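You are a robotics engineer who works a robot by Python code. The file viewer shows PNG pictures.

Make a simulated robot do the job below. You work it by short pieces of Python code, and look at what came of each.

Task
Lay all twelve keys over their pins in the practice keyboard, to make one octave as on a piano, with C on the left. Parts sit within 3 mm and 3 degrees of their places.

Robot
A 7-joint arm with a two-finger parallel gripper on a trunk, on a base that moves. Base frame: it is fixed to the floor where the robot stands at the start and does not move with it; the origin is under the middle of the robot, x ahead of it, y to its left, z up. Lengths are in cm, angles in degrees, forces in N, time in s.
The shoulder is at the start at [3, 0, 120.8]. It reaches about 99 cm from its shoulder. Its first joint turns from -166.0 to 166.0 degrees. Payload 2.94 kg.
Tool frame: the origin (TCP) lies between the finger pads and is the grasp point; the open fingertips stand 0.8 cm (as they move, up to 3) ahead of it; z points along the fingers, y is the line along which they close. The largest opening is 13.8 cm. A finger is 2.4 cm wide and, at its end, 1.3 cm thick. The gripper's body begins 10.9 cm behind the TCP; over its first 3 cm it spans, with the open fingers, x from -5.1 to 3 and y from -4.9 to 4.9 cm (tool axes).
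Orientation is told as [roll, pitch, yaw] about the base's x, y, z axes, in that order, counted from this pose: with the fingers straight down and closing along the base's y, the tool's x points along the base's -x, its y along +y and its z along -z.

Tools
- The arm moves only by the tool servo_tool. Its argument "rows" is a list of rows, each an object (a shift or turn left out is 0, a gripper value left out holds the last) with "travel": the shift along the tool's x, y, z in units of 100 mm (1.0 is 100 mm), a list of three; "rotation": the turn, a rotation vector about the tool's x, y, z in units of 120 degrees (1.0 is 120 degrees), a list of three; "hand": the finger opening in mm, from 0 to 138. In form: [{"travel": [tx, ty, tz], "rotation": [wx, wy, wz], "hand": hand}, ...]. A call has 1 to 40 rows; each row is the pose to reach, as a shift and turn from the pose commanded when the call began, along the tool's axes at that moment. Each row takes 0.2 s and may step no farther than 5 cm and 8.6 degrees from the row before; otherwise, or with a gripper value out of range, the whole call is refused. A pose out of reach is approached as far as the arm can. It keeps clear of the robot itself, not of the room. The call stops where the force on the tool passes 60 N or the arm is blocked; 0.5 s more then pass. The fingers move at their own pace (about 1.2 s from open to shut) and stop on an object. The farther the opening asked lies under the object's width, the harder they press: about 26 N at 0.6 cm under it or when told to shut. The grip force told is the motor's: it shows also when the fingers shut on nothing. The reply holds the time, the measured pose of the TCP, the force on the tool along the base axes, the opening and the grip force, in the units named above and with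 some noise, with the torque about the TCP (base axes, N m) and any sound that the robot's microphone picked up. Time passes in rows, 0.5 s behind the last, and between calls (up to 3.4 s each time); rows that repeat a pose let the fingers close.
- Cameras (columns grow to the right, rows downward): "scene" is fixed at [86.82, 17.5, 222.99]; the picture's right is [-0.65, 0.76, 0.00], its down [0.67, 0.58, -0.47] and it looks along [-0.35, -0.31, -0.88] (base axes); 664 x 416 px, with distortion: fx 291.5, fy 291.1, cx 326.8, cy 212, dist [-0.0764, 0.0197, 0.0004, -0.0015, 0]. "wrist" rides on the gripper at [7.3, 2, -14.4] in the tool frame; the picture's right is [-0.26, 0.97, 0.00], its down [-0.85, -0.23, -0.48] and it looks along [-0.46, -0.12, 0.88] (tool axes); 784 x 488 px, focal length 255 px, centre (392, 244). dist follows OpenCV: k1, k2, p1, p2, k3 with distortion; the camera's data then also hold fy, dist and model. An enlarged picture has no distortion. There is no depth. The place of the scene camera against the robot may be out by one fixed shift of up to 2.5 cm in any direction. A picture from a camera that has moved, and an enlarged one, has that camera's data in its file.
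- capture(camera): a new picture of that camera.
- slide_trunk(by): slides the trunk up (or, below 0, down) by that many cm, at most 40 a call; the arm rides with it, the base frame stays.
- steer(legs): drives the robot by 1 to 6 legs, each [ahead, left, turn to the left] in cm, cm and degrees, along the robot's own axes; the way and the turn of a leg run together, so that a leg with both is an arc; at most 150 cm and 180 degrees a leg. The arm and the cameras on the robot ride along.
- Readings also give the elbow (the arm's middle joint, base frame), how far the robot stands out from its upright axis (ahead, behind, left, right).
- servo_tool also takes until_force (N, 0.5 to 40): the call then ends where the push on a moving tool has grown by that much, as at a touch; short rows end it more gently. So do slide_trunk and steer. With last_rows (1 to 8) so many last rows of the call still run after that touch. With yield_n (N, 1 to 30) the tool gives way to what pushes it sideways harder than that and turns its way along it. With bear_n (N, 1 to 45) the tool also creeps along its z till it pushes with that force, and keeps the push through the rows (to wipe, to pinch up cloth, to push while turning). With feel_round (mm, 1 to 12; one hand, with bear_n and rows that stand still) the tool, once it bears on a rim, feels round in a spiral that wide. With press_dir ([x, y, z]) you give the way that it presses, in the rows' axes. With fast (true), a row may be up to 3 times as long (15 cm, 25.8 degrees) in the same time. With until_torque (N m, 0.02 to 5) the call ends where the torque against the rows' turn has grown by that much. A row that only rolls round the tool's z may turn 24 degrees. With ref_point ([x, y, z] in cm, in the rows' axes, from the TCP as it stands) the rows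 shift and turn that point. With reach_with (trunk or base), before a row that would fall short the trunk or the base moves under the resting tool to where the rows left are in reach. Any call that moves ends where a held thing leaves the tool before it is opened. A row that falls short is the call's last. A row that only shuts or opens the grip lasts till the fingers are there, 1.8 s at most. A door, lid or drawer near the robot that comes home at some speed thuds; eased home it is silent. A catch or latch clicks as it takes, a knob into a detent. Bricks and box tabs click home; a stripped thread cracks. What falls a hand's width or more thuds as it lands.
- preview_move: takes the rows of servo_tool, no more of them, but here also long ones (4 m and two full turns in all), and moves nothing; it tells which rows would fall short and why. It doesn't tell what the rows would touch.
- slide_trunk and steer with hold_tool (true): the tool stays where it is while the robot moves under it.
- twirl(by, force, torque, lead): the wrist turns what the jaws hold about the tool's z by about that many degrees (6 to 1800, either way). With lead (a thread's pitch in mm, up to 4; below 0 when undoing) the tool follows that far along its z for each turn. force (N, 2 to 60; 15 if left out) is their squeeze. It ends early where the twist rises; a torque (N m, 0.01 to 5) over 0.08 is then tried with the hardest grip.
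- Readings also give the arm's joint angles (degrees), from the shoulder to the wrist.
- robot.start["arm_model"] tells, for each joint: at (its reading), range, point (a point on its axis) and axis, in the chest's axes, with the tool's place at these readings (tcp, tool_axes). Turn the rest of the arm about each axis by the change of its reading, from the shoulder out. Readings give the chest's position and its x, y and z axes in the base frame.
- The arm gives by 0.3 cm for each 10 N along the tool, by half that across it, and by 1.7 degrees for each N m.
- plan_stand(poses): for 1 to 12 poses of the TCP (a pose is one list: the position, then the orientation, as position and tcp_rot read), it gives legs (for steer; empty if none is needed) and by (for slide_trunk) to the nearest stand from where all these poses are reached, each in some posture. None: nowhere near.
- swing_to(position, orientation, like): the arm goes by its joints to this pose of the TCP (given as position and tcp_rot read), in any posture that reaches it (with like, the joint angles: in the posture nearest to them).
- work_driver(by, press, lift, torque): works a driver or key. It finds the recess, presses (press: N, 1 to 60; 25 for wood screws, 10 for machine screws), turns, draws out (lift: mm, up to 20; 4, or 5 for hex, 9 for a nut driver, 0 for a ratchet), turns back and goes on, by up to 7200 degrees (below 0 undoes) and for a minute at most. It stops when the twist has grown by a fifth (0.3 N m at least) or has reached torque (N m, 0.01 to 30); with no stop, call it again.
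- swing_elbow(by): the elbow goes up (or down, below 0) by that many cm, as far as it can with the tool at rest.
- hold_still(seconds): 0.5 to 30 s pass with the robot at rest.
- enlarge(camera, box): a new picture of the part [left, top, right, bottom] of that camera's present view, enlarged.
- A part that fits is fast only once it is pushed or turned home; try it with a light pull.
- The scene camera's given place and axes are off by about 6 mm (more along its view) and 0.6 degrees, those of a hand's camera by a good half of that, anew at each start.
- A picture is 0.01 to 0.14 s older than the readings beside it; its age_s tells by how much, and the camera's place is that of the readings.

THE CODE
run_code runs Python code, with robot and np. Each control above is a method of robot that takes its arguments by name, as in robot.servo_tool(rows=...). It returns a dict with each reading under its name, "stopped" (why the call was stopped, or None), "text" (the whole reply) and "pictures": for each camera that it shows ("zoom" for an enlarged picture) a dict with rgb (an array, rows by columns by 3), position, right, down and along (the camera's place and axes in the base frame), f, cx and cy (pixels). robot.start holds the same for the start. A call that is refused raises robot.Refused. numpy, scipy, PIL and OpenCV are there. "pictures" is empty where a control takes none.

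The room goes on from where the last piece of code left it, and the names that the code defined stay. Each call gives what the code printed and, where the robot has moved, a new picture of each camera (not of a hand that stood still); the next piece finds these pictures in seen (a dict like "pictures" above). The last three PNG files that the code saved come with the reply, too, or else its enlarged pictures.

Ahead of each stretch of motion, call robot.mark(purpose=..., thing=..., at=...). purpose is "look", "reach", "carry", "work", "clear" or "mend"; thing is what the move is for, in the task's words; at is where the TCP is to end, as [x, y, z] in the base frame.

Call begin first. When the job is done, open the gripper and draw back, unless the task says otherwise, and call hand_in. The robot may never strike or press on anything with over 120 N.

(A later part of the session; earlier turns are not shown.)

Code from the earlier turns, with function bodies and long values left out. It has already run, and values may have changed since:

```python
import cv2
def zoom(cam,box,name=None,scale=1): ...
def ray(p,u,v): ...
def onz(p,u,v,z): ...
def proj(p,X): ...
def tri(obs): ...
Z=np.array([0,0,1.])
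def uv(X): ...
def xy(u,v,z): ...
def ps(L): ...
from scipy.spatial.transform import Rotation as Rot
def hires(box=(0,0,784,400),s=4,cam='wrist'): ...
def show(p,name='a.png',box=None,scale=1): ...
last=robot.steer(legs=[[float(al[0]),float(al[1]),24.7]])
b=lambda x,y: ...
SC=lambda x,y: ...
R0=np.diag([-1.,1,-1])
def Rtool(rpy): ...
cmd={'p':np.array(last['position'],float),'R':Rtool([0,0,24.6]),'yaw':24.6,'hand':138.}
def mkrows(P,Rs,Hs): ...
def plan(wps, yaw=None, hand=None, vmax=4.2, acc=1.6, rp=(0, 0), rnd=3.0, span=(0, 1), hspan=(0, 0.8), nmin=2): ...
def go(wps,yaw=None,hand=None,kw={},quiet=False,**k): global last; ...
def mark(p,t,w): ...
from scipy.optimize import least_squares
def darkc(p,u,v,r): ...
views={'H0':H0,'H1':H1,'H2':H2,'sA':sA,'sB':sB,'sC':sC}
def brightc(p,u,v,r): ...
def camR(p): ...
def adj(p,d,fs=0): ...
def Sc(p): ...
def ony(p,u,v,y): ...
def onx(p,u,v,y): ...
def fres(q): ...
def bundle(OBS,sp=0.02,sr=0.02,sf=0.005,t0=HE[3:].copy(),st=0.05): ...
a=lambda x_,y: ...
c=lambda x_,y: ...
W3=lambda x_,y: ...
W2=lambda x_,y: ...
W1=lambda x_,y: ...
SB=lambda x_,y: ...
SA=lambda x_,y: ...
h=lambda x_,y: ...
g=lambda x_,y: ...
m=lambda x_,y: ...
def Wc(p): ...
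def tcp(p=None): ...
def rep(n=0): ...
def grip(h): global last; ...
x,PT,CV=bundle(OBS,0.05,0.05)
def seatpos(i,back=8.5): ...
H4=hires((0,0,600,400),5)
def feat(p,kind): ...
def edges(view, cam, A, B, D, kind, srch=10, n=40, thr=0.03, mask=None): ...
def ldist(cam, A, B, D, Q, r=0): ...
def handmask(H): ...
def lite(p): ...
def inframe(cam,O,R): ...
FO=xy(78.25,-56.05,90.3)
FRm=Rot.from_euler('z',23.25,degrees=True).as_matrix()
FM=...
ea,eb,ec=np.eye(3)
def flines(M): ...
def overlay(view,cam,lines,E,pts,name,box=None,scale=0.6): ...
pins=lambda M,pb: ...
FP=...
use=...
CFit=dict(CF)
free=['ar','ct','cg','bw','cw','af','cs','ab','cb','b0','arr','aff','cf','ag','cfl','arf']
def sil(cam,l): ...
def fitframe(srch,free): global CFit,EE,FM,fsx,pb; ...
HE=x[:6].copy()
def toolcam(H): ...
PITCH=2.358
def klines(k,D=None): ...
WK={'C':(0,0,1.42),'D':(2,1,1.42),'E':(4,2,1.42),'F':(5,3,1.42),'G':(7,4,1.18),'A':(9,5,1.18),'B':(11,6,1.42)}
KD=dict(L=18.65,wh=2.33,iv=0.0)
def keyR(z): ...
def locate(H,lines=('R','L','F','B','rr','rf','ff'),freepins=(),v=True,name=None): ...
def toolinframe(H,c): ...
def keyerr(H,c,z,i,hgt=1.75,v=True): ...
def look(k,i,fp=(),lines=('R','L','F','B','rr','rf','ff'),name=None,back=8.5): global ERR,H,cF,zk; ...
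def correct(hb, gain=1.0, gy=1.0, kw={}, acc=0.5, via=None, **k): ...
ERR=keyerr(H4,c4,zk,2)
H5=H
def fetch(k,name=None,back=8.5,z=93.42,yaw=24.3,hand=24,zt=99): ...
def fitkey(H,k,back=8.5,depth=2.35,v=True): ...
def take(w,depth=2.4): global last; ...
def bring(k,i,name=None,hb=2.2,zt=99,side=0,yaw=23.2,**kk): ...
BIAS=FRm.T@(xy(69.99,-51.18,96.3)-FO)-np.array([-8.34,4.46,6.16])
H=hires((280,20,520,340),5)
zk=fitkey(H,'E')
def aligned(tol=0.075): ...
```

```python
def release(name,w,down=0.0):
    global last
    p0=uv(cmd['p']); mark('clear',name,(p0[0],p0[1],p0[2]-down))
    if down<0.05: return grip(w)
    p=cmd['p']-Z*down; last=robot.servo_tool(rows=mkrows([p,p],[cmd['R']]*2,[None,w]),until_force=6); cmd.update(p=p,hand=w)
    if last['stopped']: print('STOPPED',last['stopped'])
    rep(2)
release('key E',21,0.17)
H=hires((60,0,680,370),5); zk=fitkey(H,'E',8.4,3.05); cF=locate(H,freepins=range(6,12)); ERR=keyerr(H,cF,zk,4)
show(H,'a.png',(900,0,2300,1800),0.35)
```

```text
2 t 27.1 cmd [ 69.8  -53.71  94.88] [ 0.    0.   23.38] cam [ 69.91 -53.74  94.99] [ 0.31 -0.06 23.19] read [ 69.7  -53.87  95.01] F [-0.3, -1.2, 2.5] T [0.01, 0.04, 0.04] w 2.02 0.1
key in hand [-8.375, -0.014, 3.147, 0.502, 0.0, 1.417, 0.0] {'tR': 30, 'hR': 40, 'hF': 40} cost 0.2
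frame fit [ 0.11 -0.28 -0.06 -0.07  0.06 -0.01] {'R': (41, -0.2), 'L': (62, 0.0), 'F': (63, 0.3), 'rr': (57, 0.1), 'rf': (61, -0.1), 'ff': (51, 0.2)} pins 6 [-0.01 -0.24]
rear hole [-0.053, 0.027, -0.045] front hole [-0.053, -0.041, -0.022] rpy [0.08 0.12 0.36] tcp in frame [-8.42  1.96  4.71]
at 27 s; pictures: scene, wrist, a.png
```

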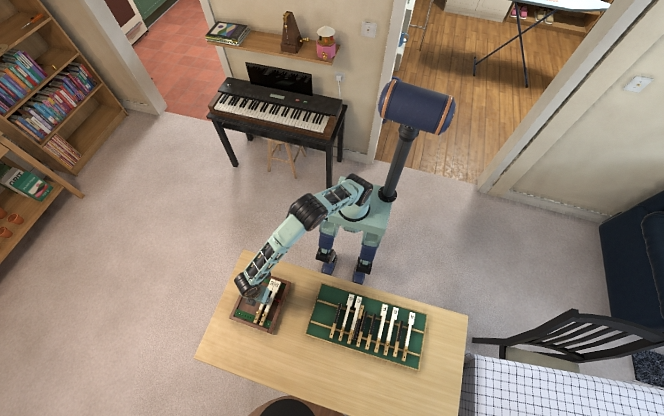

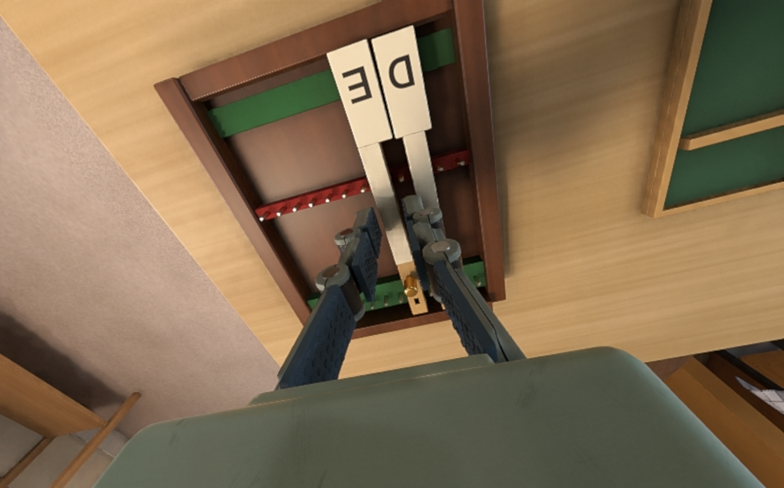

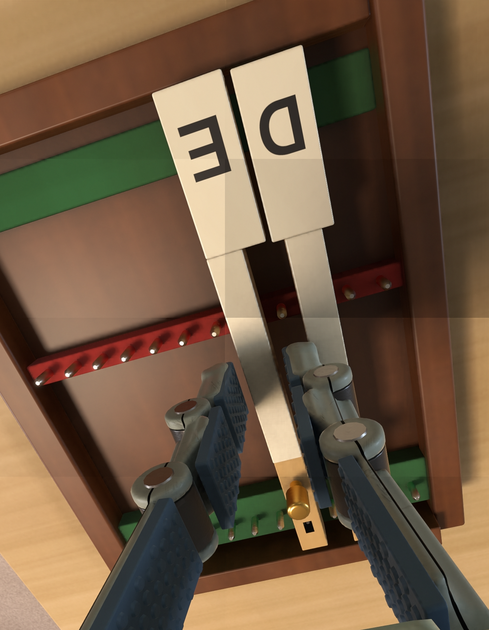

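```python
BIAS=np.array([-0.15,0.3,0.])
fetch('F',z=93.68)
H=hires((280,20,520,340),5); zk=fitkey(H,'F',depth=2.5)
assert abs(zk[1])<0.3 and 2.25<zk[2]<2.8
take(8,depth=float(np.clip(zk[2],2.47,2.58)))
H=hires((280,20,520,340),5); zk=fitkey(H,'F',depth=2.5)
assert 1.25<last['width']<1.42
bring('F',5,hb=2.1,yaw=23.4)
look('F',5,range(7,12)); show(H,'a.png',(900,0,2300,1800),0.35)
```

```text
17 t 31.0 cmd [66.15 -1.67 93.68] [ 0.   0.  24.3] cam [66.06 -1.77 93.56] [-0.05 -0.12 24.05] read [66.11 -1.79 93.65] F [-0.3, -0.2, -0.2] T [0.02, 0.02, 0.0] w 2.42 0.0
key in hand [-8.355, 0.051, 2.484, 0.239, 0.004, 1.413, -0.007] {'tR': 40, 'hR': 40, 'hF': 40} cost 0.3
2 t 31.9 cmd [66.15 -1.6  93.68] [ 0.   0.  24.3] cam [66.22 -1.79 93.63] [ 0.01 -0.18 24.  ] read [66.12 -1.64 93.63] F [-0.2, 0.8, 0.5] T [0.0, 0.0, 0.04] w 1.36 22.7
key in hand [-8.269, 0.012, 2.585, 0.3, 0.003, 1.411, -0.006] {'tR': 34, 'hR': 40, 'hF': 40} cost 0.9
17 t 36.0 cmd [ 69.85 -55.1   96.57] [ 0.   0.  23.4] cam [ 69.92 -55.07  96.67] [ 0.1  -0.11 23.07] read [ 69.97 -55.11  96.63] F [-0.2, 0.0, -0.2] T [0.02, 0.03, 0.0] w 1.36 22.5
key in hand [-8.446, -0.042, 2.288, -0.43, -0.028, 1.431, 0.025] {'tR': 30, 'hR': 40, 'hF': 40} cost 6.0
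frame fit [ 0.19 -0.02 -0.02 -0.15  0.08  0.11] {'R': (55, 0.7), 'L': (61, 0.4), 'F': (62, -0.6), 'rr': (50, 0.3), 'rf': (53, -0.3), 'ff': (36, -0.0)} pins 5 [-0.22  0.53]
rear hole [0.118, 0.086, 2.404] front hole [0.119, 0.199, 2.415] rpy [ 0.12  0.06 -0.61] tcp in frame [-8.32  0.6   6.29]
at 36 s; pictures: scene, wrist, a.png
```

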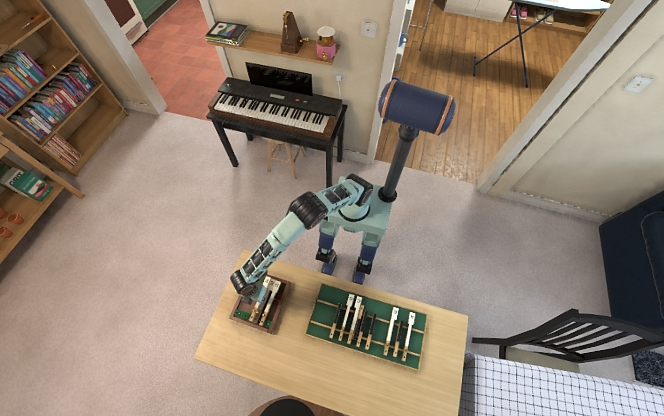

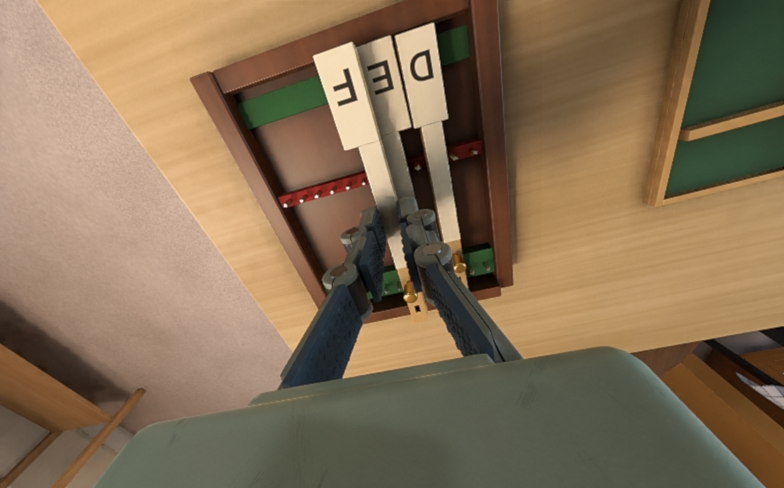

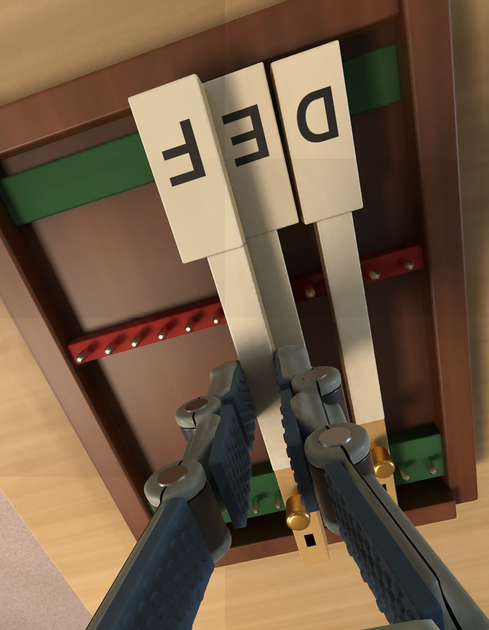

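```python
HF=H
def crop(H,box,s=1):  # box in plain wrist pixels
    k=H['f']/254.8; b=[int((box[0]-392)*k+H['cx']),int((box[1]-244)*k+H['cy']),int((box[2]-392)*k+H['cx']),int((box[3]-244)*k+H['cy'])]
    return cv2.resize(H['rgb'][b[1]:b[3],b[0]:b[2]],None,fx=s,fy=s,interpolation=cv2.INTER_CUBIC)
show(np.hstack([crop(H4,(350,190,440,325),1.5),crop(HF,(350,190,440,325),1.5)]),'a.png')
show(crop(HF,(300,30,420,200),1.2),'b.png')
```

```text
at 36 s; pictures: a.png, b.png
```

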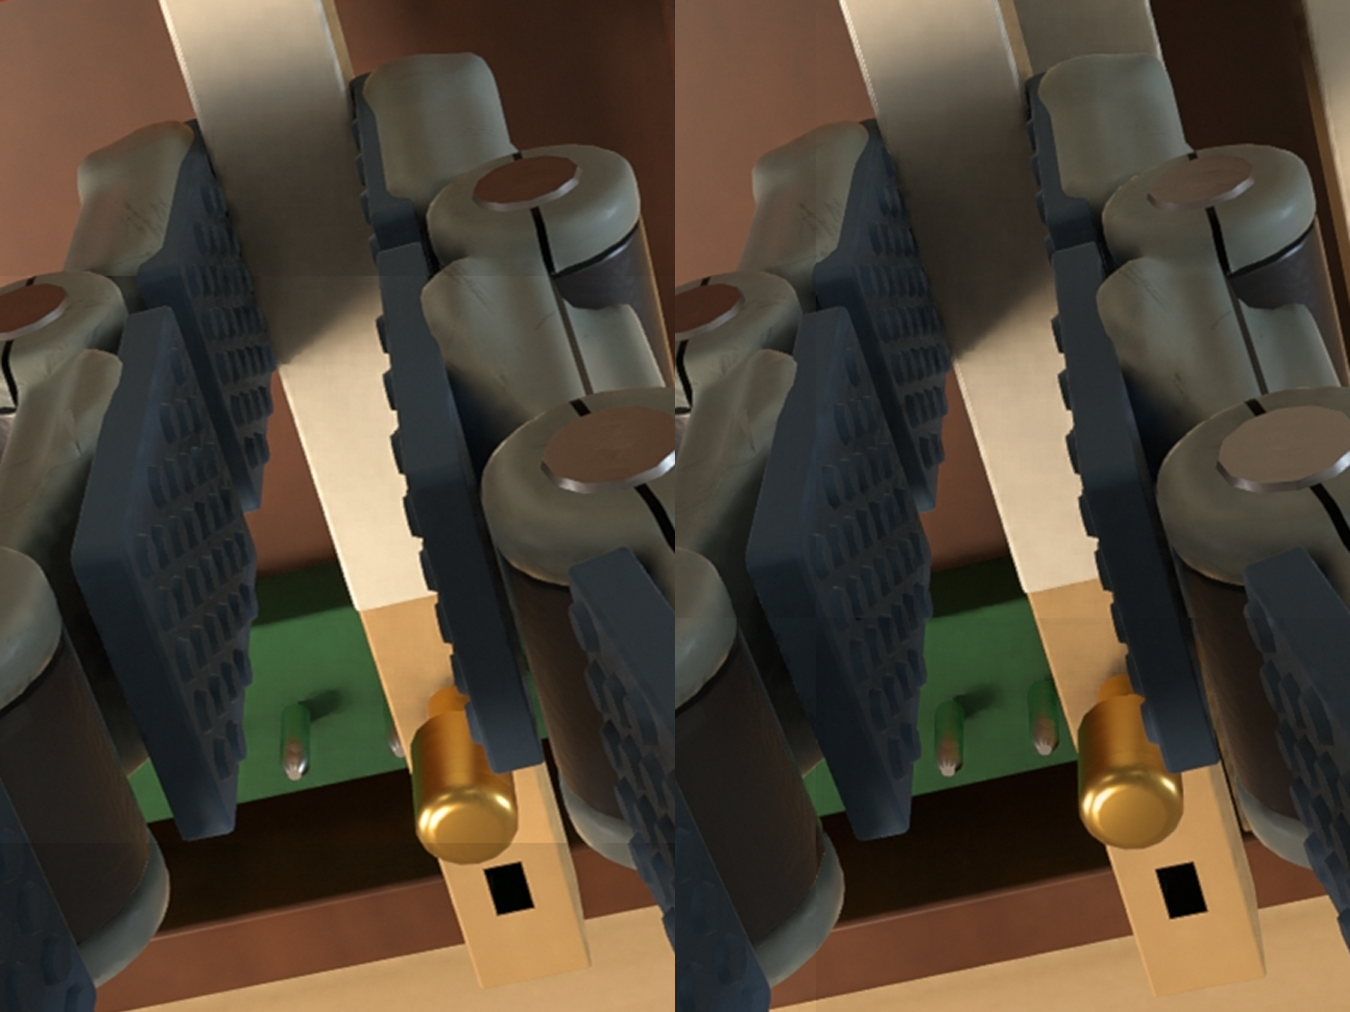

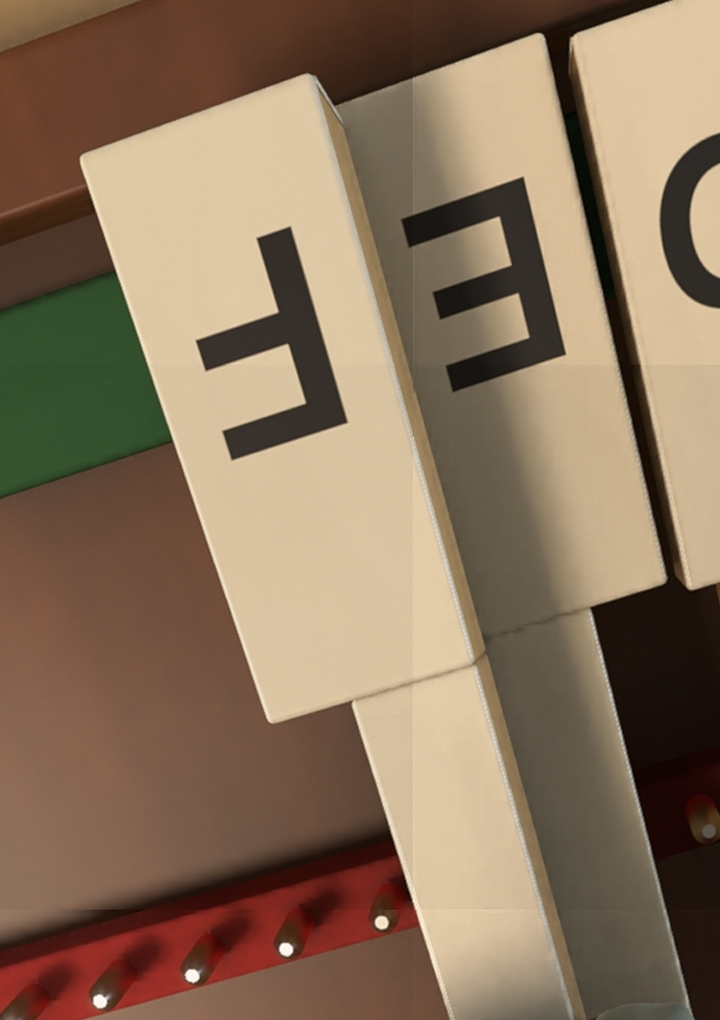

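```python
KD.update(hB=-13.62,ivE=-4.2)
def klines(k,D=None):
    D=D or KD; v=np.array; i,j,wt=WK[k]; wt=D.get('wt',wt); hb=(3-j)*PITCH-pb[i]+D.get('hb',0); L=D['L']; wh=D['wh']; iv=D['iv']
    sh=(hb-wh/2+0.1,-wt/2-0.1) if (3-j)*PITCH-pb[i]<0.05 else (wt/2+0.3,hb+wh/2-0.1)
    return {'tR':(v([-13.2,-wt/2,iv]),v([-4.6,-wt/2,iv]),eb,'blue',0),'hR':(v([-L+.3,hb-wh/2,iv]),v([-13.9,hb-wh/2,iv]),eb,'blue',0),
       'hF':(v([-L,hb-0.95,iv]),v([-L,hb+0.95,iv]),ea,'blue',0),
       'hB':(v([D['hB'],sh[0],iv]),v([D['hB'],sh[1],iv]),-ea,'blue',0),
       'iv':(v([D['ivE'],-wt/2+0.12,iv]),v([D['ivE'],0.05,iv]),-ea,'blue',0)}
z4=fitkey.__call__(H4,'D'); ck=inframe(toolcam(H4),z4[:3],keyR(z4))
for n,kk in (('hB','hB'),('iv','ivE')):
    Q=edges(H4,ck,*klines('D')[n][:4],srch=20,n=20); KD[kk]=float(np.mean([onz(ck,*q,0)[0] for q in Q]))
print(KD)
def keyR(z): return R0@Rot.from_euler('xyz',[z[7] if len(z)>7 else 0,z[4],z[3]],degrees=True).as_matrix()
def fitkey(H,k,back=8.5,depth=2.45,v=True,held=None):
    held=last['grip_force']>5 if held is None else held
    T=toolcam(H); z=np.array([-back,0,depth,0,0,WK[k][2],0.,0])
    sl=darkc(H,*proj(T,z[:3]),45); q=np.array(sl[1:3]); z[:3]=onz(T,*q,depth)
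    for srch in (16,8,4):
        ck=inframe(T,z[:3],keyR(z)); L=klines(k,dict(KD,wt=z[5],hb=z[6]))
        E={n:edges(H,ck,*L[n][:4],srch=srch*(1 if n[1]=='R' else 3),n=40,thr=0.02) for n in L}
        def res(z):
            ck=inframe(T,z[:3],keyR(z)); L=klines(k,dict(KD,wt=z[5],hb=z[6]))
            o=[ldist(ck,*L[n][:3],Q)/0.5*np.sqrt((3 if n in('tR','hR','hF') else 1)/len(Q)) for n,Q in E.items() if len(Q)]
            return np.concatenate(o+[(proj(ck,np.zeros(3))-q)/0.3,[z[4]/1.5,(z[5]-WK[k][2])/0.02,z[6]/0.02,(z[2]-depth)/1,z[7]/0.5,(z[3]-0.04)/(0.15 if held else 3)]])
        s=least_squares(res,z,loss='soft_l1',f_scale=2); z=s.x
    if v: print('key in hand',np.round(z,3).tolist(),{n:len(Q) for n,Q in E.items()},'cost',round(s.cost,1),'depth at pads',round((z[:3]+keyR(z)@[z[0],0,0])[2],3))
    return z
fitkey(H4,'D'); zk=fitkey(HF,'F',held=False); zk=fitkey(HF,'F'); ERR=keyerr(HF,cF,zk,5)
for HH,zz,q in ((H4,z4,(350+467/7.5,190+826/7.5)),(HF,zk,(350+(1133-675)/7.5,190+812/7.5))):
    ck=inframe(toolcam(HH),zz[:3],keyR(zz)); print('knob',onz(ck,(q[0]-392)*5+HH['cx'],(q[1]-244)*5+HH['cy'],1.9))
```

```text
key in hand [-8.528, -0.021, 2.397, 0.038, 0.001, 1.42, 0.003] {'tR': 30, 'hR': 40, 'hF': 40} cost 0.2
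{'L': 18.65, 'wh': 2.33, 'iv': 0.0, 'hB': -13.522333985110468, 'ivE': -4.205200089260205}
key in hand [-8.528, -0.021, 2.397, 0.038, 0.001, 1.42, 0.003, -0.011] {'tR': 30, 'hR': 40, 'hF': 40, 'hB': 40, 'iv': 40} cost 0.2 depth at pads 2.397
key in hand [-8.237, -0.015, 2.068, 0.11, -3.431, 1.414, -0.002, 0.188] {'tR': 29, 'hR': 40, 'hF': 40, 'hB': 40, 'iv': 40} cost 3.0 depth at pads 2.561
key in hand [-8.237, -0.016, 2.068, 0.104, -3.427, 1.415, -0.003, 0.19] {'tR': 29, 'hR': 40, 'hF': 40, 'hB': 40, 'iv': 40} cost 3.1 depth at pads 2.561
rear hole [0.003, 0.118, 2.627] front hole [0.021, 0.132, 2.001] rpy [ 0.31 -3.34 -0.08] tcp in frame [-8.32  0.6   6.29]
knob [-2.71 -0.    1.9 ]
knob [-2.65 -0.02  1.9 ]
at 36 s; pictures: none, as the robot has not moved
```

```python
def correct(hb,gain=1.0,gy=1.0,gp=0.0,kw={},acc=0.5,via=None,side=0,**k):
    g_,r_,e=ERR; P,R=toolinframe(H,cF); m=(g_+r_)/2
    i=int(np.argmin(np.abs(pb-(P[1]-m[1])))); M=m+[FM['ar']/2,pb[i],0]
    dR=Rot.from_euler('xyz',[0,-e[1]*gp,-e[2]*gy],degrees=True).as_matrix()
    Mn=M+[-m[0]*gain,(side-m[1])*gain,hb-m[2]]; Pn=Mn+dR@(P-M)
    p=uv(cmd['p']+FRm@(Pn-P)); en=Rot.from_matrix(FRm@dR@FRm.T@cmd['R']@R0).as_euler('xyz',degrees=True)
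    w=[p] if via is None else [p+[0,0,via-hb],p]
    return go(w,yaw=en[2],rp=en[:2],acc=acc,kw=kw,**k)
def look(k,i,fp=(),lines=('R','L','F','B','rr','rf','ff'),name=None,depth=None):
    global H,cF,zk,ERR
    H=hires((60,0,680,370),5); zk=(fitkey if k in WK else fitblack)(H,k,-zk[0],depth or zk[2]); cF=locate(H,lines,fp,name=name); ERR=keyerr(H,cF,zk,i); return ERR
mark('carry','key F',(69.9,-55.2,95.1))
correct(1.95,gain=0.9,gy=0,gp=1,acc=0.08,side=-0.03,hand=6,nmin=4)
look('F',5,range(7,12)); show(H,'a.png',(900,0,2300,1800),0.35)
```

```text
5 t 37.3 cmd [ 70.07 -55.24  96.37] [ 0.01  3.34 23.4 ] cam [ 70.22 -55.2   96.34] [-0.16  3.31 23.23] read [ 70.13 -55.26  96.46] F [-1.2, 0.0, -1.1] T [0.01, 0.02, 0.0] w 1.36 22.1
key in hand [-8.237, -0.016, 2.068, 0.104, -3.434, 1.415, -0.003, 0.175] {'tR': 29, 'hR': 40, 'hF': 40, 'hB': 40, 'iv': 40} cost 3.0 depth at pads 2.561
frame fit [ 0.16  0.02  0.1  -0.18  0.04 -0.05] {'R': (53, 0.4), 'L': (55, 0.1), 'F': (67, 0.4), 'rr': (51, 0.2), 'rf': (52, 0.0), 'ff': (35, 1.0)} pins 5 [-0.29  0.88]
rear hole [-0.014, 0.007, 1.946] front hole [-0.014, 0.006, 1.948] rpy [0.13 0.01 0.01] tcp in frame [-8.11  0.49  6.09]
at 37 s; pictures: scene, wrist, a.png
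```

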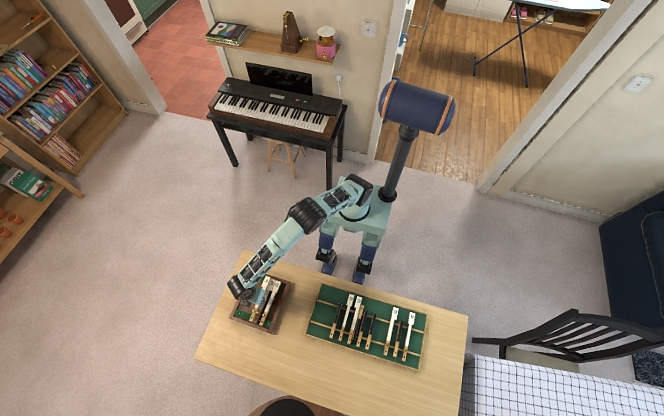

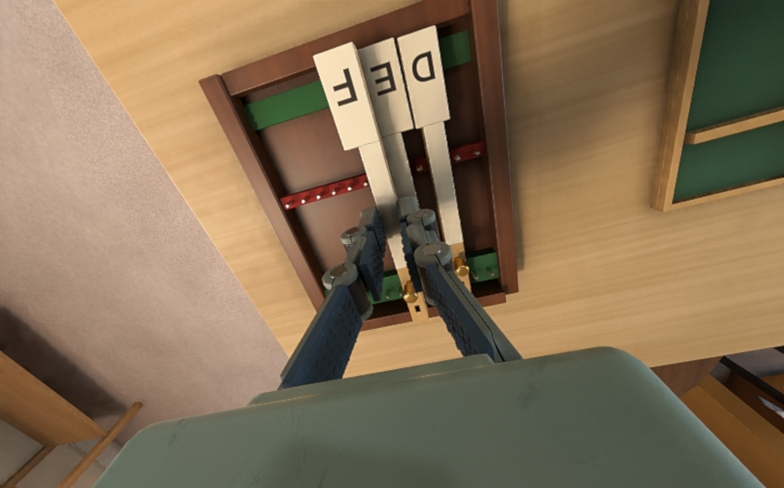

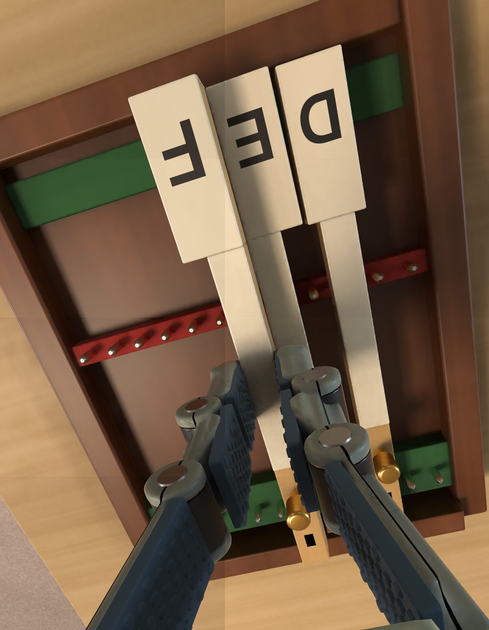

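```python
correct(1.3,gy=0,side=-0.05,via=1.75,rnd=0.1,kw=dict(until_force=5),acc=0.15,vmax=0.3)
look('F',5,range(7,12)); Ha=H
show(crop(H,(290,10,500,330),0.4),'a.png')
```

```text
5 t 38.6 cmd [ 70.09 -55.3   95.72] [ 0.01  3.34 23.4 ] cam [ 70.2  -55.39  95.78] [-0.21  3.33 23.15] read [ 70.11 -55.27  95.8 ] F [-0.3, 0.0, -0.5] T [-0.01, 0.02, 0.0] w 1.36 22.5
key in hand [-8.237, -0.016, 2.068, 0.104, -3.434, 1.415, -0.003, 0.184] {'tR': 29, 'hR': 40, 'hF': 40, 'hB': 40, 'iv': 40} cost 3.0 depth at pads 2.561
frame fit [ 0.09  0.12  0.05 -0.11  0.    0.04] {'R': (51, 0.3), 'L': (55, 0.1), 'F': (62, 0.5), 'rr': (50, 0.2), 'rf': (53, 0.0), 'ff': (36, 1.3)} pins 5 [-0.26  0.93]
rear hole [0.015, -0.098, 1.309] front hole [0.015, -0.102, 1.298] rpy [ 0.14 -0.06  0.02] tcp in frame [-8.09  0.38  5.44]
at 39 s; pictures: scene, wrist, a.png
```

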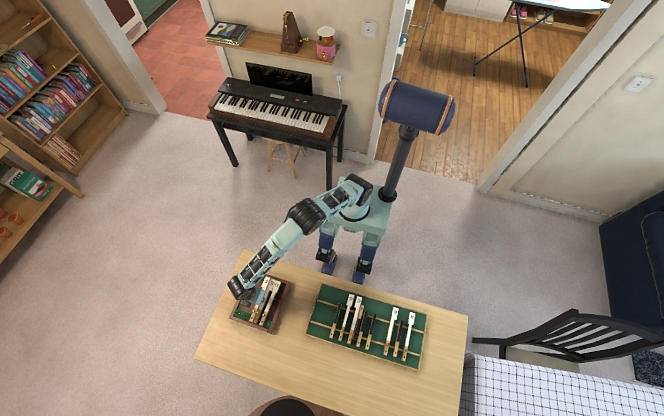

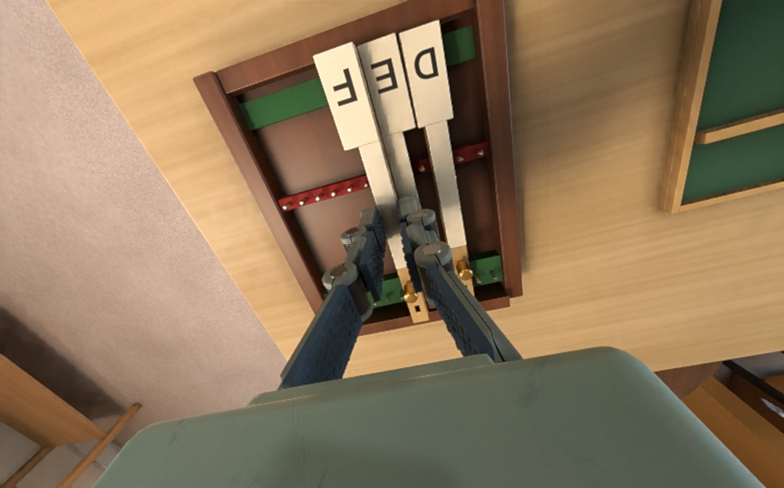

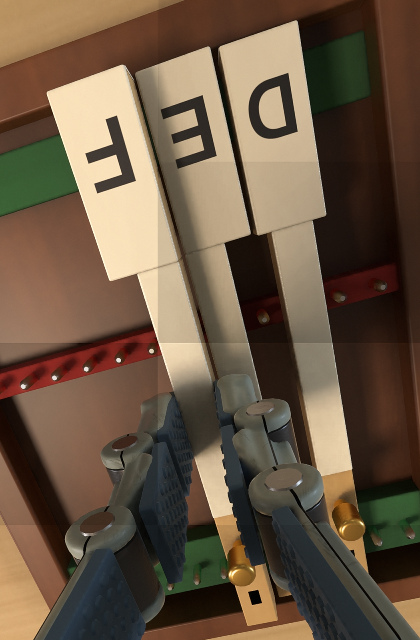

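```python
correct(0.78,gy=0,gain=0.8,via=1.25,rnd=0.1,kw=dict(until_force=5),acc=0.15,vmax=0.3)
look('F',5,range(7,12))
def seated(k,i,fp=()):
    global H,cF,ERR
    H=hires((60,0,680,370),5); cF=locate(H,freepins=fp,v=False); P,R=toolinframe(H,cF)
    S=R.T@(np.array([0,pb[i],1.585])-P)
    z=(fitkey if k in WK else fitblack)(H,k,-S[0],S[2],held=False); ERR=keyerr(H,cF,z,i); show(crop(H,(200,0,580,340),0.4),'a.png')
if aligned() and max(ERR[0][2],ERR[1][2])<0.95:
    release('key F',20); seated('F',5,range(7,12))
else: show(crop(H,(290,10,500,330),0.4),'a.png')
```

```text
4 t 39.7 cmd [ 70.08 -55.22  95.2 ] [ 0.01  3.34 23.4 ] cam [ 70.31 -55.19  95.21] [-0.15  3.34 23.21] read [ 70.11 -55.31  95.37] F [0.6, -0.7, 0.8] T [0.01, 0.03, 0.02] w 1.36 22.2
key in hand [-8.237, -0.017, 2.067, 0.096, -3.435, 1.415, -0.003, 0.189] {'tR': 29, 'hR': 40, 'hF': 40, 'hB': 40, 'iv': 40} cost 3.0 depth at pads 2.561
frame fit [ 0.01  0.04  0.08 -0.2  -0.04  0.  ] {'R': (51, 0.3), 'L': (54, 0.0), 'F': (59, 0.7), 'rr': (51, 0.2), 'rf': (53, 0.1), 'ff': (37, 1.5)} pins 5 [-0.26  1.01]
rear hole [0.061, 0.005, 0.764] front hole [0.061, 0.003, 0.745] rpy [ 0.12 -0.1   0.01] tcp in frame [-8.04  0.49  4.89]
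1 t 40.3 cmd [ 70.08 -55.22  95.2 ] [ 0.01  3.34 23.4 ] cam [ 70.32 -55.21  95.27] [-0.15  3.28 23.22] read [ 70.23 -55.25  95.23] F [-0.4, 0.3, 0.7] T [0.02, -0.02, -0.03] w 1.98 0.0
key in hand [-8.294, 0.002, 2.917, 0.271, -3.479, 1.413, -0.004, 0.04] {'tR': 30, 'hR': 40, 'hF': 40, 'hB': 40, 'iv': 40} cost 3.6 depth at pads 3.42
rear hole [0.079, 0.005, -0.024] front hole [0.079, -0.03, -0.06] rpy [-0.02 -0.19  0.19] tcp in frame [-8.04  0.47  4.95]
at 40 s; pictures: scene, wrist, a.png
```

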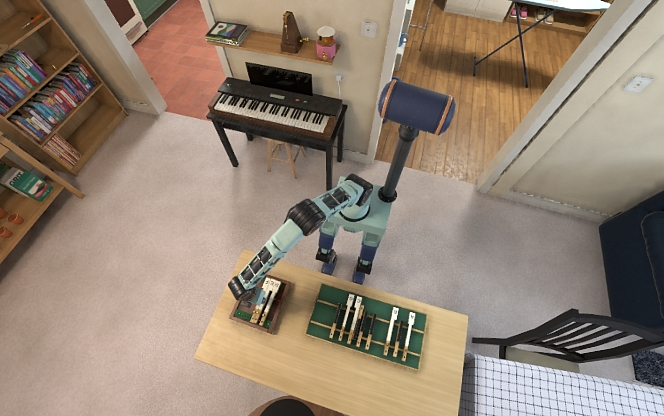

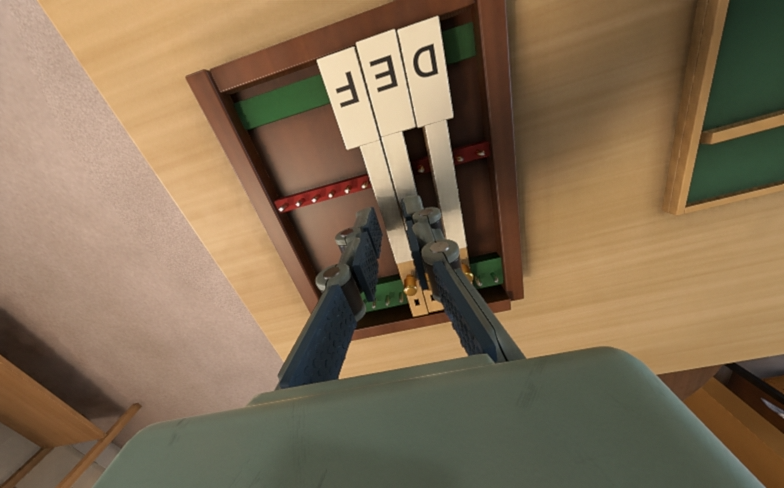

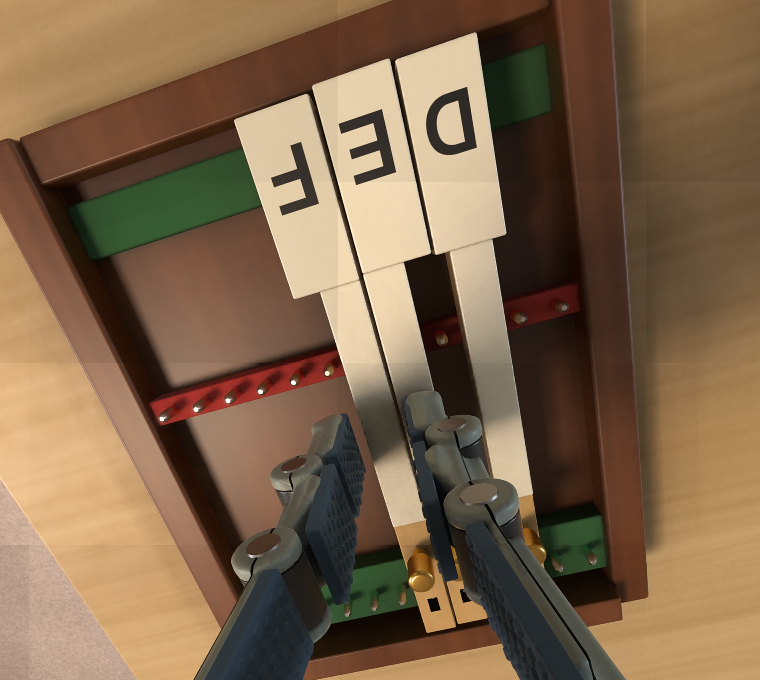

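```python
def pickwhite(k,w,wd):
    global H,zk
    fetch(k,z=93.57,back=8.65,yaw=24.45)
    H=hires((280,20,520,340),5); zk=fitkey(H,k,depth=2.42)
    assert abs(zk[1])<0.35 and 2.15<zk[2]<2.8
    take(w,depth=float(np.clip(zk[2],2.33,2.44)))
    H=hires((280,20,520,340),5); zk=fitkey(H,k,depth=2.42)
    assert abs(last['width']-wd)<0.1
pickwhite('G',5,1.1)
bring('G',7,hb=2.0,yaw=23.4,side=-0.1)
look('G',7,range(9,12)); show(crop(H,(200,0,580,340),0.4),'a.png')
```

```text
14 t 43.5 cmd [ 65.9  -17.34  93.57] [ 0.    0.   24.45] cam [ 65.94 -17.27  93.6 ] [ 0.19  0.18 24.22] read [ 65.82 -17.31  93.65] F [-0.1, -0.5, -0.8] T [-0.02, -0.01, -0.01] w 2.42 0.1
key in hand [-8.525, -0.08, 2.535, 0.132, -0.252, 1.182, 0.0, -0.032] {'tR': 40, 'hR': 40, 'hF': 40, 'hB': 40, 'iv': 40} cost 0.3 depth at pads 2.573
2 t 48.8 cmd [ 65.9  -17.4   93.47] [ 0.    0.   24.45] cam [ 66.08 -17.32  93.51] [-0.26  0.02 24.16] read [ 65.98 -17.34  93.72] F [0.6, 0.8, -0.7] T [0.03, -0.03, -0.01] w 1.14 12.8
key in hand [-8.479, -0.023, 2.47, 0.067, -0.104, 1.181, 0.003, 0.143] {'tR': 35, 'hR': 40, 'hF': 40, 'hB': 40, 'iv': 32} cost 0.8 depth at pads 2.485
14 t 52.0 cmd [ 69.57 -57.85  96.35] [ 0.   0.  23.4] cam [ 69.59 -58.01  96.3 ] [-0.22  0.04 23.29] read [ 69.61 -57.95  96.43] F [0.0, -0.7, -0.5] T [-0.01, -0.03, -0.02] w 1.14 12.9
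key in hand [-8.476, -0.021, 2.468, 0.082, -0.142, 1.183, 0.004, 0.12] {'tR': 31, 'hR': 40, 'hF': 40, 'hB': 40, 'iv': 32} cost 0.4 depth at pads 2.489
frame fit [ 0.17  0.01  0.16 -0.07  0.09  0.05] {'R': (54, 1.3), 'L': (57, 1.0), 'F': (51, -1.1), 'B': (15, -1.4), 'rr': (42, 0.3), 'rf': (42, -0.3), 'ff': (20, -0.3)} pins 3 [-0.2   1.16]
rear hole [-0.102, -0.055, 1.904] front hole [-0.102, -0.052, 1.912] rpy [ 0.03  0.04 -0.02] tcp in frame [-8.57 -2.26  5.98]
at 52 s; pictures: scene, wrist, a.png
```

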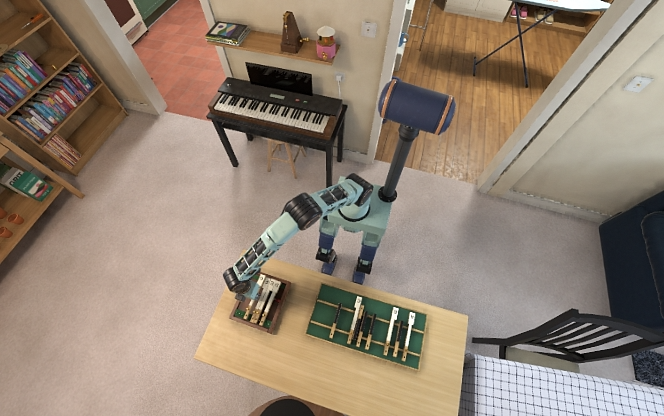

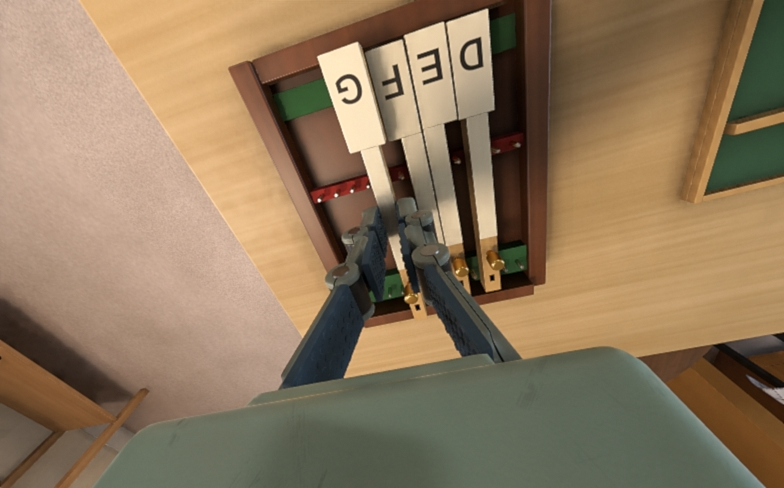

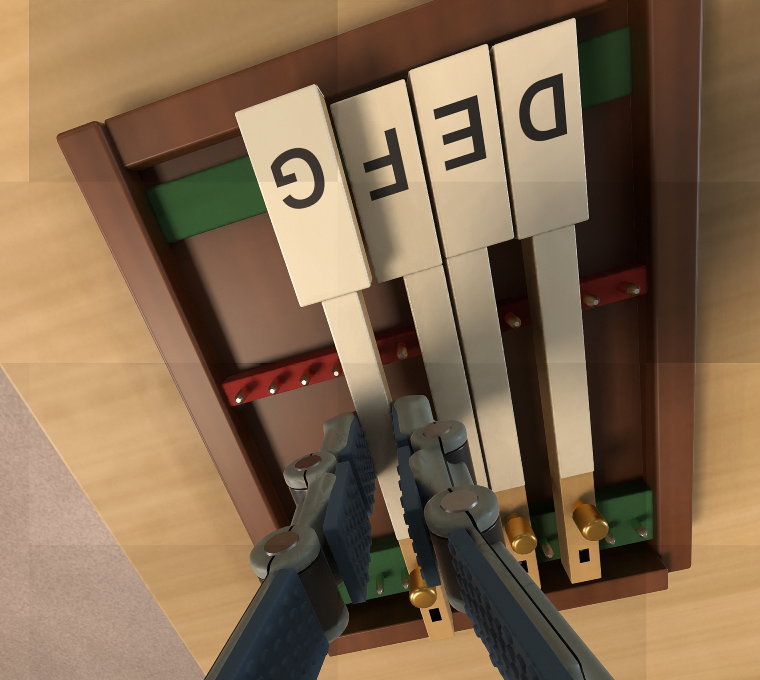

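```python
def addview(n,Hh,fp):
    views[n]=Hh; use[n]=['R','L','F','B','rr','rf','ff']; CFit[n]=locate(Hh,v=False); FP[n]={}
    for i in fp:
        q=proj(CFit[n],pins(FM,pb)[0][i]); q2=np.array(brightc(Hh,*q,7))
        if np.linalg.norm(q2-q)<3: FP[n][f'r{i}']=q2
addview('Ha',Ha,[0,1,3,7,8,9,10,11]); addview('Hg',H,[0,1,3,9,10,11]); addview('H5',H5,range(3,12))
CF={n:inframe(Wc(views[n]) if n[0]=='H' else CV[n],FO,FRm) for n in use}
fitframe(5,free)
cF=locate(H,freepins=range(9,12)); ERR=keyerr(H,cF,zk,7); keyerr(H,CFit['Hg'],zk,7)
```

```text
H4 R 71 -0.6 0.4 | H4 L 47 -0.5 0.3 | H4 F 80 0.3 0.4 | H4 rr 65 -0.2 0.3 | H4 rf 68 0.1 0.2 | H4 ff 63 -0.2 0.3 | H4 gf 10 0.0 0.2 | H4 g4 [-1.07 -0.87] | H4 g10 [-0.4  -1.66] | H4 g11 [ 0.21 -2.39] | H2 R 64 0.1 0.2 | H2 B 80 0.4 0.0 | H2 rr 29 0.2 0.3 | H2 rf 77 -0.1 0.4 | H2 ff 76 -0.0 0.1 | H2 gf 80 0.0 0.2 | H2 g3 [-0.16  1.12] | H3 B 19 -0.1 0.1 | H3 rr 18 0.0 0.3 | H3 rf 73 -0.0 0.3 | H3 ff 52 0.1 0.1 | H3 gf 77 -0.0 0.1 | H1 R 68 0.0 0.1 | H1 rr 32 0.1 0.3 | H1 rf 78 0.1 0.1 | H1 ff 77 0.1 0.1 | sA R 80 0.1 0.1 | sA F 80 0.3 0.1 | Ha R 54 0.2 0.9 | Ha L 55 0.2 0.6 | Ha F 62 -0.0 0.2 | Ha rr 50 0.0 0.4 | Ha rf 53 -0.1 0.3 | Ha ff 36 0.4 0.4 | Hg R 54 0.4 0.3 | Hg L 57 0.5 0.5 | Hg F 51 -0.4 0.3 | Hg B 15 -0.2 0.1 | Hg rr 42 0.0 0.4 | Hg rf 42 -0.0 0.4 | Hg ff 20 -0.2 0.4 | H5 R 73 -0.3 0.5 | H5 L 41 -0.1 0.2 | H5 F 75 0.1 0.2 | H5 rr 63 -0.1 0.4 | H5 rf 68 0.1 0.3 | H5 ff 65 -0.1 0.2 | 
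 {'ar': -10.722, 'ct': 1.206, 'cg': 1.143, 'bw': 9.883, 'cw': 0.219, 'af': -20.221, 'cs': -0.059, 'ab': 2.903, 'cb': 1.5, 'b0': -0.035, 'arr': -10.248, 'aff': -16.534, 'cf': -0.885, 'aft': -18.3, 'ag': -1.574, 'cfl': -1.031, 'arf': -11.249} [ 7.51  6.12  4.72  3.31  1.91  0.46 -0.95 -2.24 -3.52 -4.81 -6.11 -7.51] [-1.39 -1.4  -1.41 -1.4  -1.45 -1.4  -1.29 -1.29 -1.29 -1.29 -1.41] 0.005424859130054488 -0.0022 67.12097823208603
[[-0.08 -0.15 -0.05 -0.04  0.06  0.02]
 [-0.07 -0.08  0.19 -0.01  0.05 -0.04]
 [-0.2  -0.01 -0.07  0.02 -0.08 -0.08]
 [-0.1  -0.1   0.06  0.    0.01 -0.03]
 [ 0.01  0.06  0.05 -0.01  0.    0.05]
 [ 0.03 -0.03 -0.03 -0.04 -0.01 -0.04]
 [ 0.06 -0.08  0.07 -0.02  0.06 -0.02]
 [-0.12 -0.2  -0.07  0.    0.04 -0.  ]]
frame fit [ 0.19 -0.11  0.08 -0.01  0.11  0.09] {'R': (54, 0.6), 'L': (58, 0.6), 'F': (51, -0.7), 'B': (15, -0.6), 'rr': (42, 0.1), 'rf': (42, -0.4), 'ff': (20, -0.5)} pins 3 [-0.05  0.19]
rear hole [-0.069, -0.054, 1.865] front hole [-0.069, -0.055, 1.883] rpy [-0.1   0.1   0.01] tcp in frame [-8.53 -2.24  5.95]
rear hole [-0.12, -0.038, 1.977] front hole [-0.12, -0.042, 1.97] rpy [-0.12 -0.04  0.02] tcp in frame [-8.59 -2.23  6.05]
at 52 s; pictures: none, as the robot has not moved
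```

```python
FS=0.003; HE[:3]+=[-0.05,-0.08,0.02]
print('D ref'); fitkey(H4,'D',held=True); keyerr(H5,locate(H5,freepins=range(4,12)),fitkey(H5,'D',held=False),2)
zk=fitkey(H,'G'); cF=locate(H,freepins=range(9,12)); ERR=keyerr(H,cF,zk,7)
mark('carry','key G',(69.65,-57.83,95.1))
def totips(k,i,fp,side=0.0,gain=0.8,gy=0.0,gp=0,hb=1.33):
    correct(hb,gain=gain,gy=gy,gp=gp,side=side,via=1.75,rnd=0.1,kw=dict(until_force=5),acc=0.15,vmax=0.3); look(k,i,fp)
def onto(k,i,fp,ztcp=4.9,hbmin=0.1):
    P,_=toolinframe(H,cF); h0=(ERR[0][2]+ERR[1][2])/2; hb=max(hbmin,h0-(P[2]-ztcp))
    correct(hb,gy=0,gain=0.7,via=min(h0,1.27),rnd=0.1,kw=dict(until_force=5),acc=0.15,vmax=0.3); look(k,i,fp)
fp=[0,1,9,10,11]
totips('G',7,fp,side=-0.04)
if aligned(0.13): onto('G',7,fp)
show(crop(H,(200,0,580,340),0.35),'a.png')
```

```text
D ref
key in hand [-8.571, -0.069, 2.467, -0.03, 0.095, 1.417, 0.003, 0.006] {'tR': 30, 'hR': 40, 'hF': 40, 'hB': 40, 'iv': 40} cost 0.3 depth at pads 2.453
frame fit [-0.07 -0.12 -0.1   0.    0.04  0.  ] {'R': (70, -0.2), 'L': (39, -0.1), 'F': (76, 0.1), 'rr': (63, -0.1), 'rf': (68, 0.1), 'ff': (65, -0.1)} pins 8 [ 0.02 -0.15]
key in hand [-8.573, -0.21, 2.594, 0.278, 0.001, 1.418, 0.004, 0.066] {'tR': 29, 'hR': 40, 'hF': 40, 'hB': 40, 'iv': 40} cost 0.3 depth at pads 2.594
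rear hole [0.057, 0.019, -0.021] front hole [0.057, 0.01, -0.028] rpy [-0.24 -0.04  0.05] tcp in frame [-8.52  5.01  4.15]
key in hand [-8.52, -0.069, 2.539, 0.004, -0.048, 1.184, 0.012, 0.151] {'tR': 31, 'hR': 40, 'hF': 40, 'hB': 40, 'iv': 32} cost 0.7 depth at pads 2.546
frame fit [ 0.13  0.    0.06 -0.02  0.07 -0.01] {'R': (54, 0.4), 'L': (59, 0.3), 'F': (51, -0.4), 'B': (15, -0.4), 'rr': (42, 0.0), 'rf': (42, -0.1), 'ff': (20, -0.3)} pins 3 [-0.08  0.28]
rear hole [-0.085, -0.05, 1.885] front hole [-0.085, -0.049, 1.905] rpy [-0.01  0.11 -0.01] tcp in frame [-8.59 -2.21  6.03]
4 t 53.1 cmd [ 69.64 -57.85  95.79] [ 0.   0.  23.4] cam [ 69.87 -57.96  95.77] [-0.17  0.14 23.33] read [ 69.71 -57.89  95.81] F [0.0, -0.2, 0.1] T [-0.04, -0.02, 0.03] w 1.14 13.1
key in hand [-8.519, -0.069, 2.538, 0.009, -0.051, 1.183, 0.012, 0.16] {'tR': 33, 'hR': 40, 'hF': 40, 'hB': 40, 'iv': 32} cost 0.9 depth at pads 2.546
frame fit [-0.04 -0.1   0.06 -0.01 -0.09 -0.13] {'R': (55, 0.4), 'L': (58, 0.4), 'F': (46, -0.3), 'B': (15, -0.5), 'rr': (39, 0.0), 'rf': (41, -0.1), 'ff': (21, -0.2)} pins 5 [0.05 0.11]
rear hole [0.042, 0.03, 1.403] front hole [0.042, 0.034, 1.416] rpy [-0.08  0.07 -0.02] tcp in frame [-8.47 -2.12  5.54]
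5 t 54.4 cmd [ 69.61 -57.87  95.15] [ 0.   0.  23.4] cam [ 69.79 -57.82  95.36] [-0.24  0.07 23.32] read [ 69.79 -57.89  95.24] F [0.0, -0.4, -0.6] T [0.02, 0.0, 0.0] w 1.14 12.4
key in hand [-8.519, -0.068, 2.539, 0.011, -0.049, 1.183, 0.012, 0.163] {'tR': 31, 'hR': 40, 'hF': 40, 'hB': 40, 'iv': 32} cost 0.8 depth at pads 2.546
frame fit [ 0.01 -0.05  0.08 -0.14 -0.07  0.08] {'R': (55, 0.4), 'L': (52, 0.3), 'F': (43, -0.4), 'B': (14, -0.6), 'rr': (38, 0.1), 'rf': (43, -0.1), 'ff': (20, -0.2)} pins 4 [-0.19  0.11]
rear hole [0.044, 0.019, 0.818] front hole [0.044, 0.022, 0.823] rpy [-0.08  0.03 -0.02] tcp in frame [-8.47 -2.13  4.95]
at 54 s; pictures: scene, wrist, a.png
```

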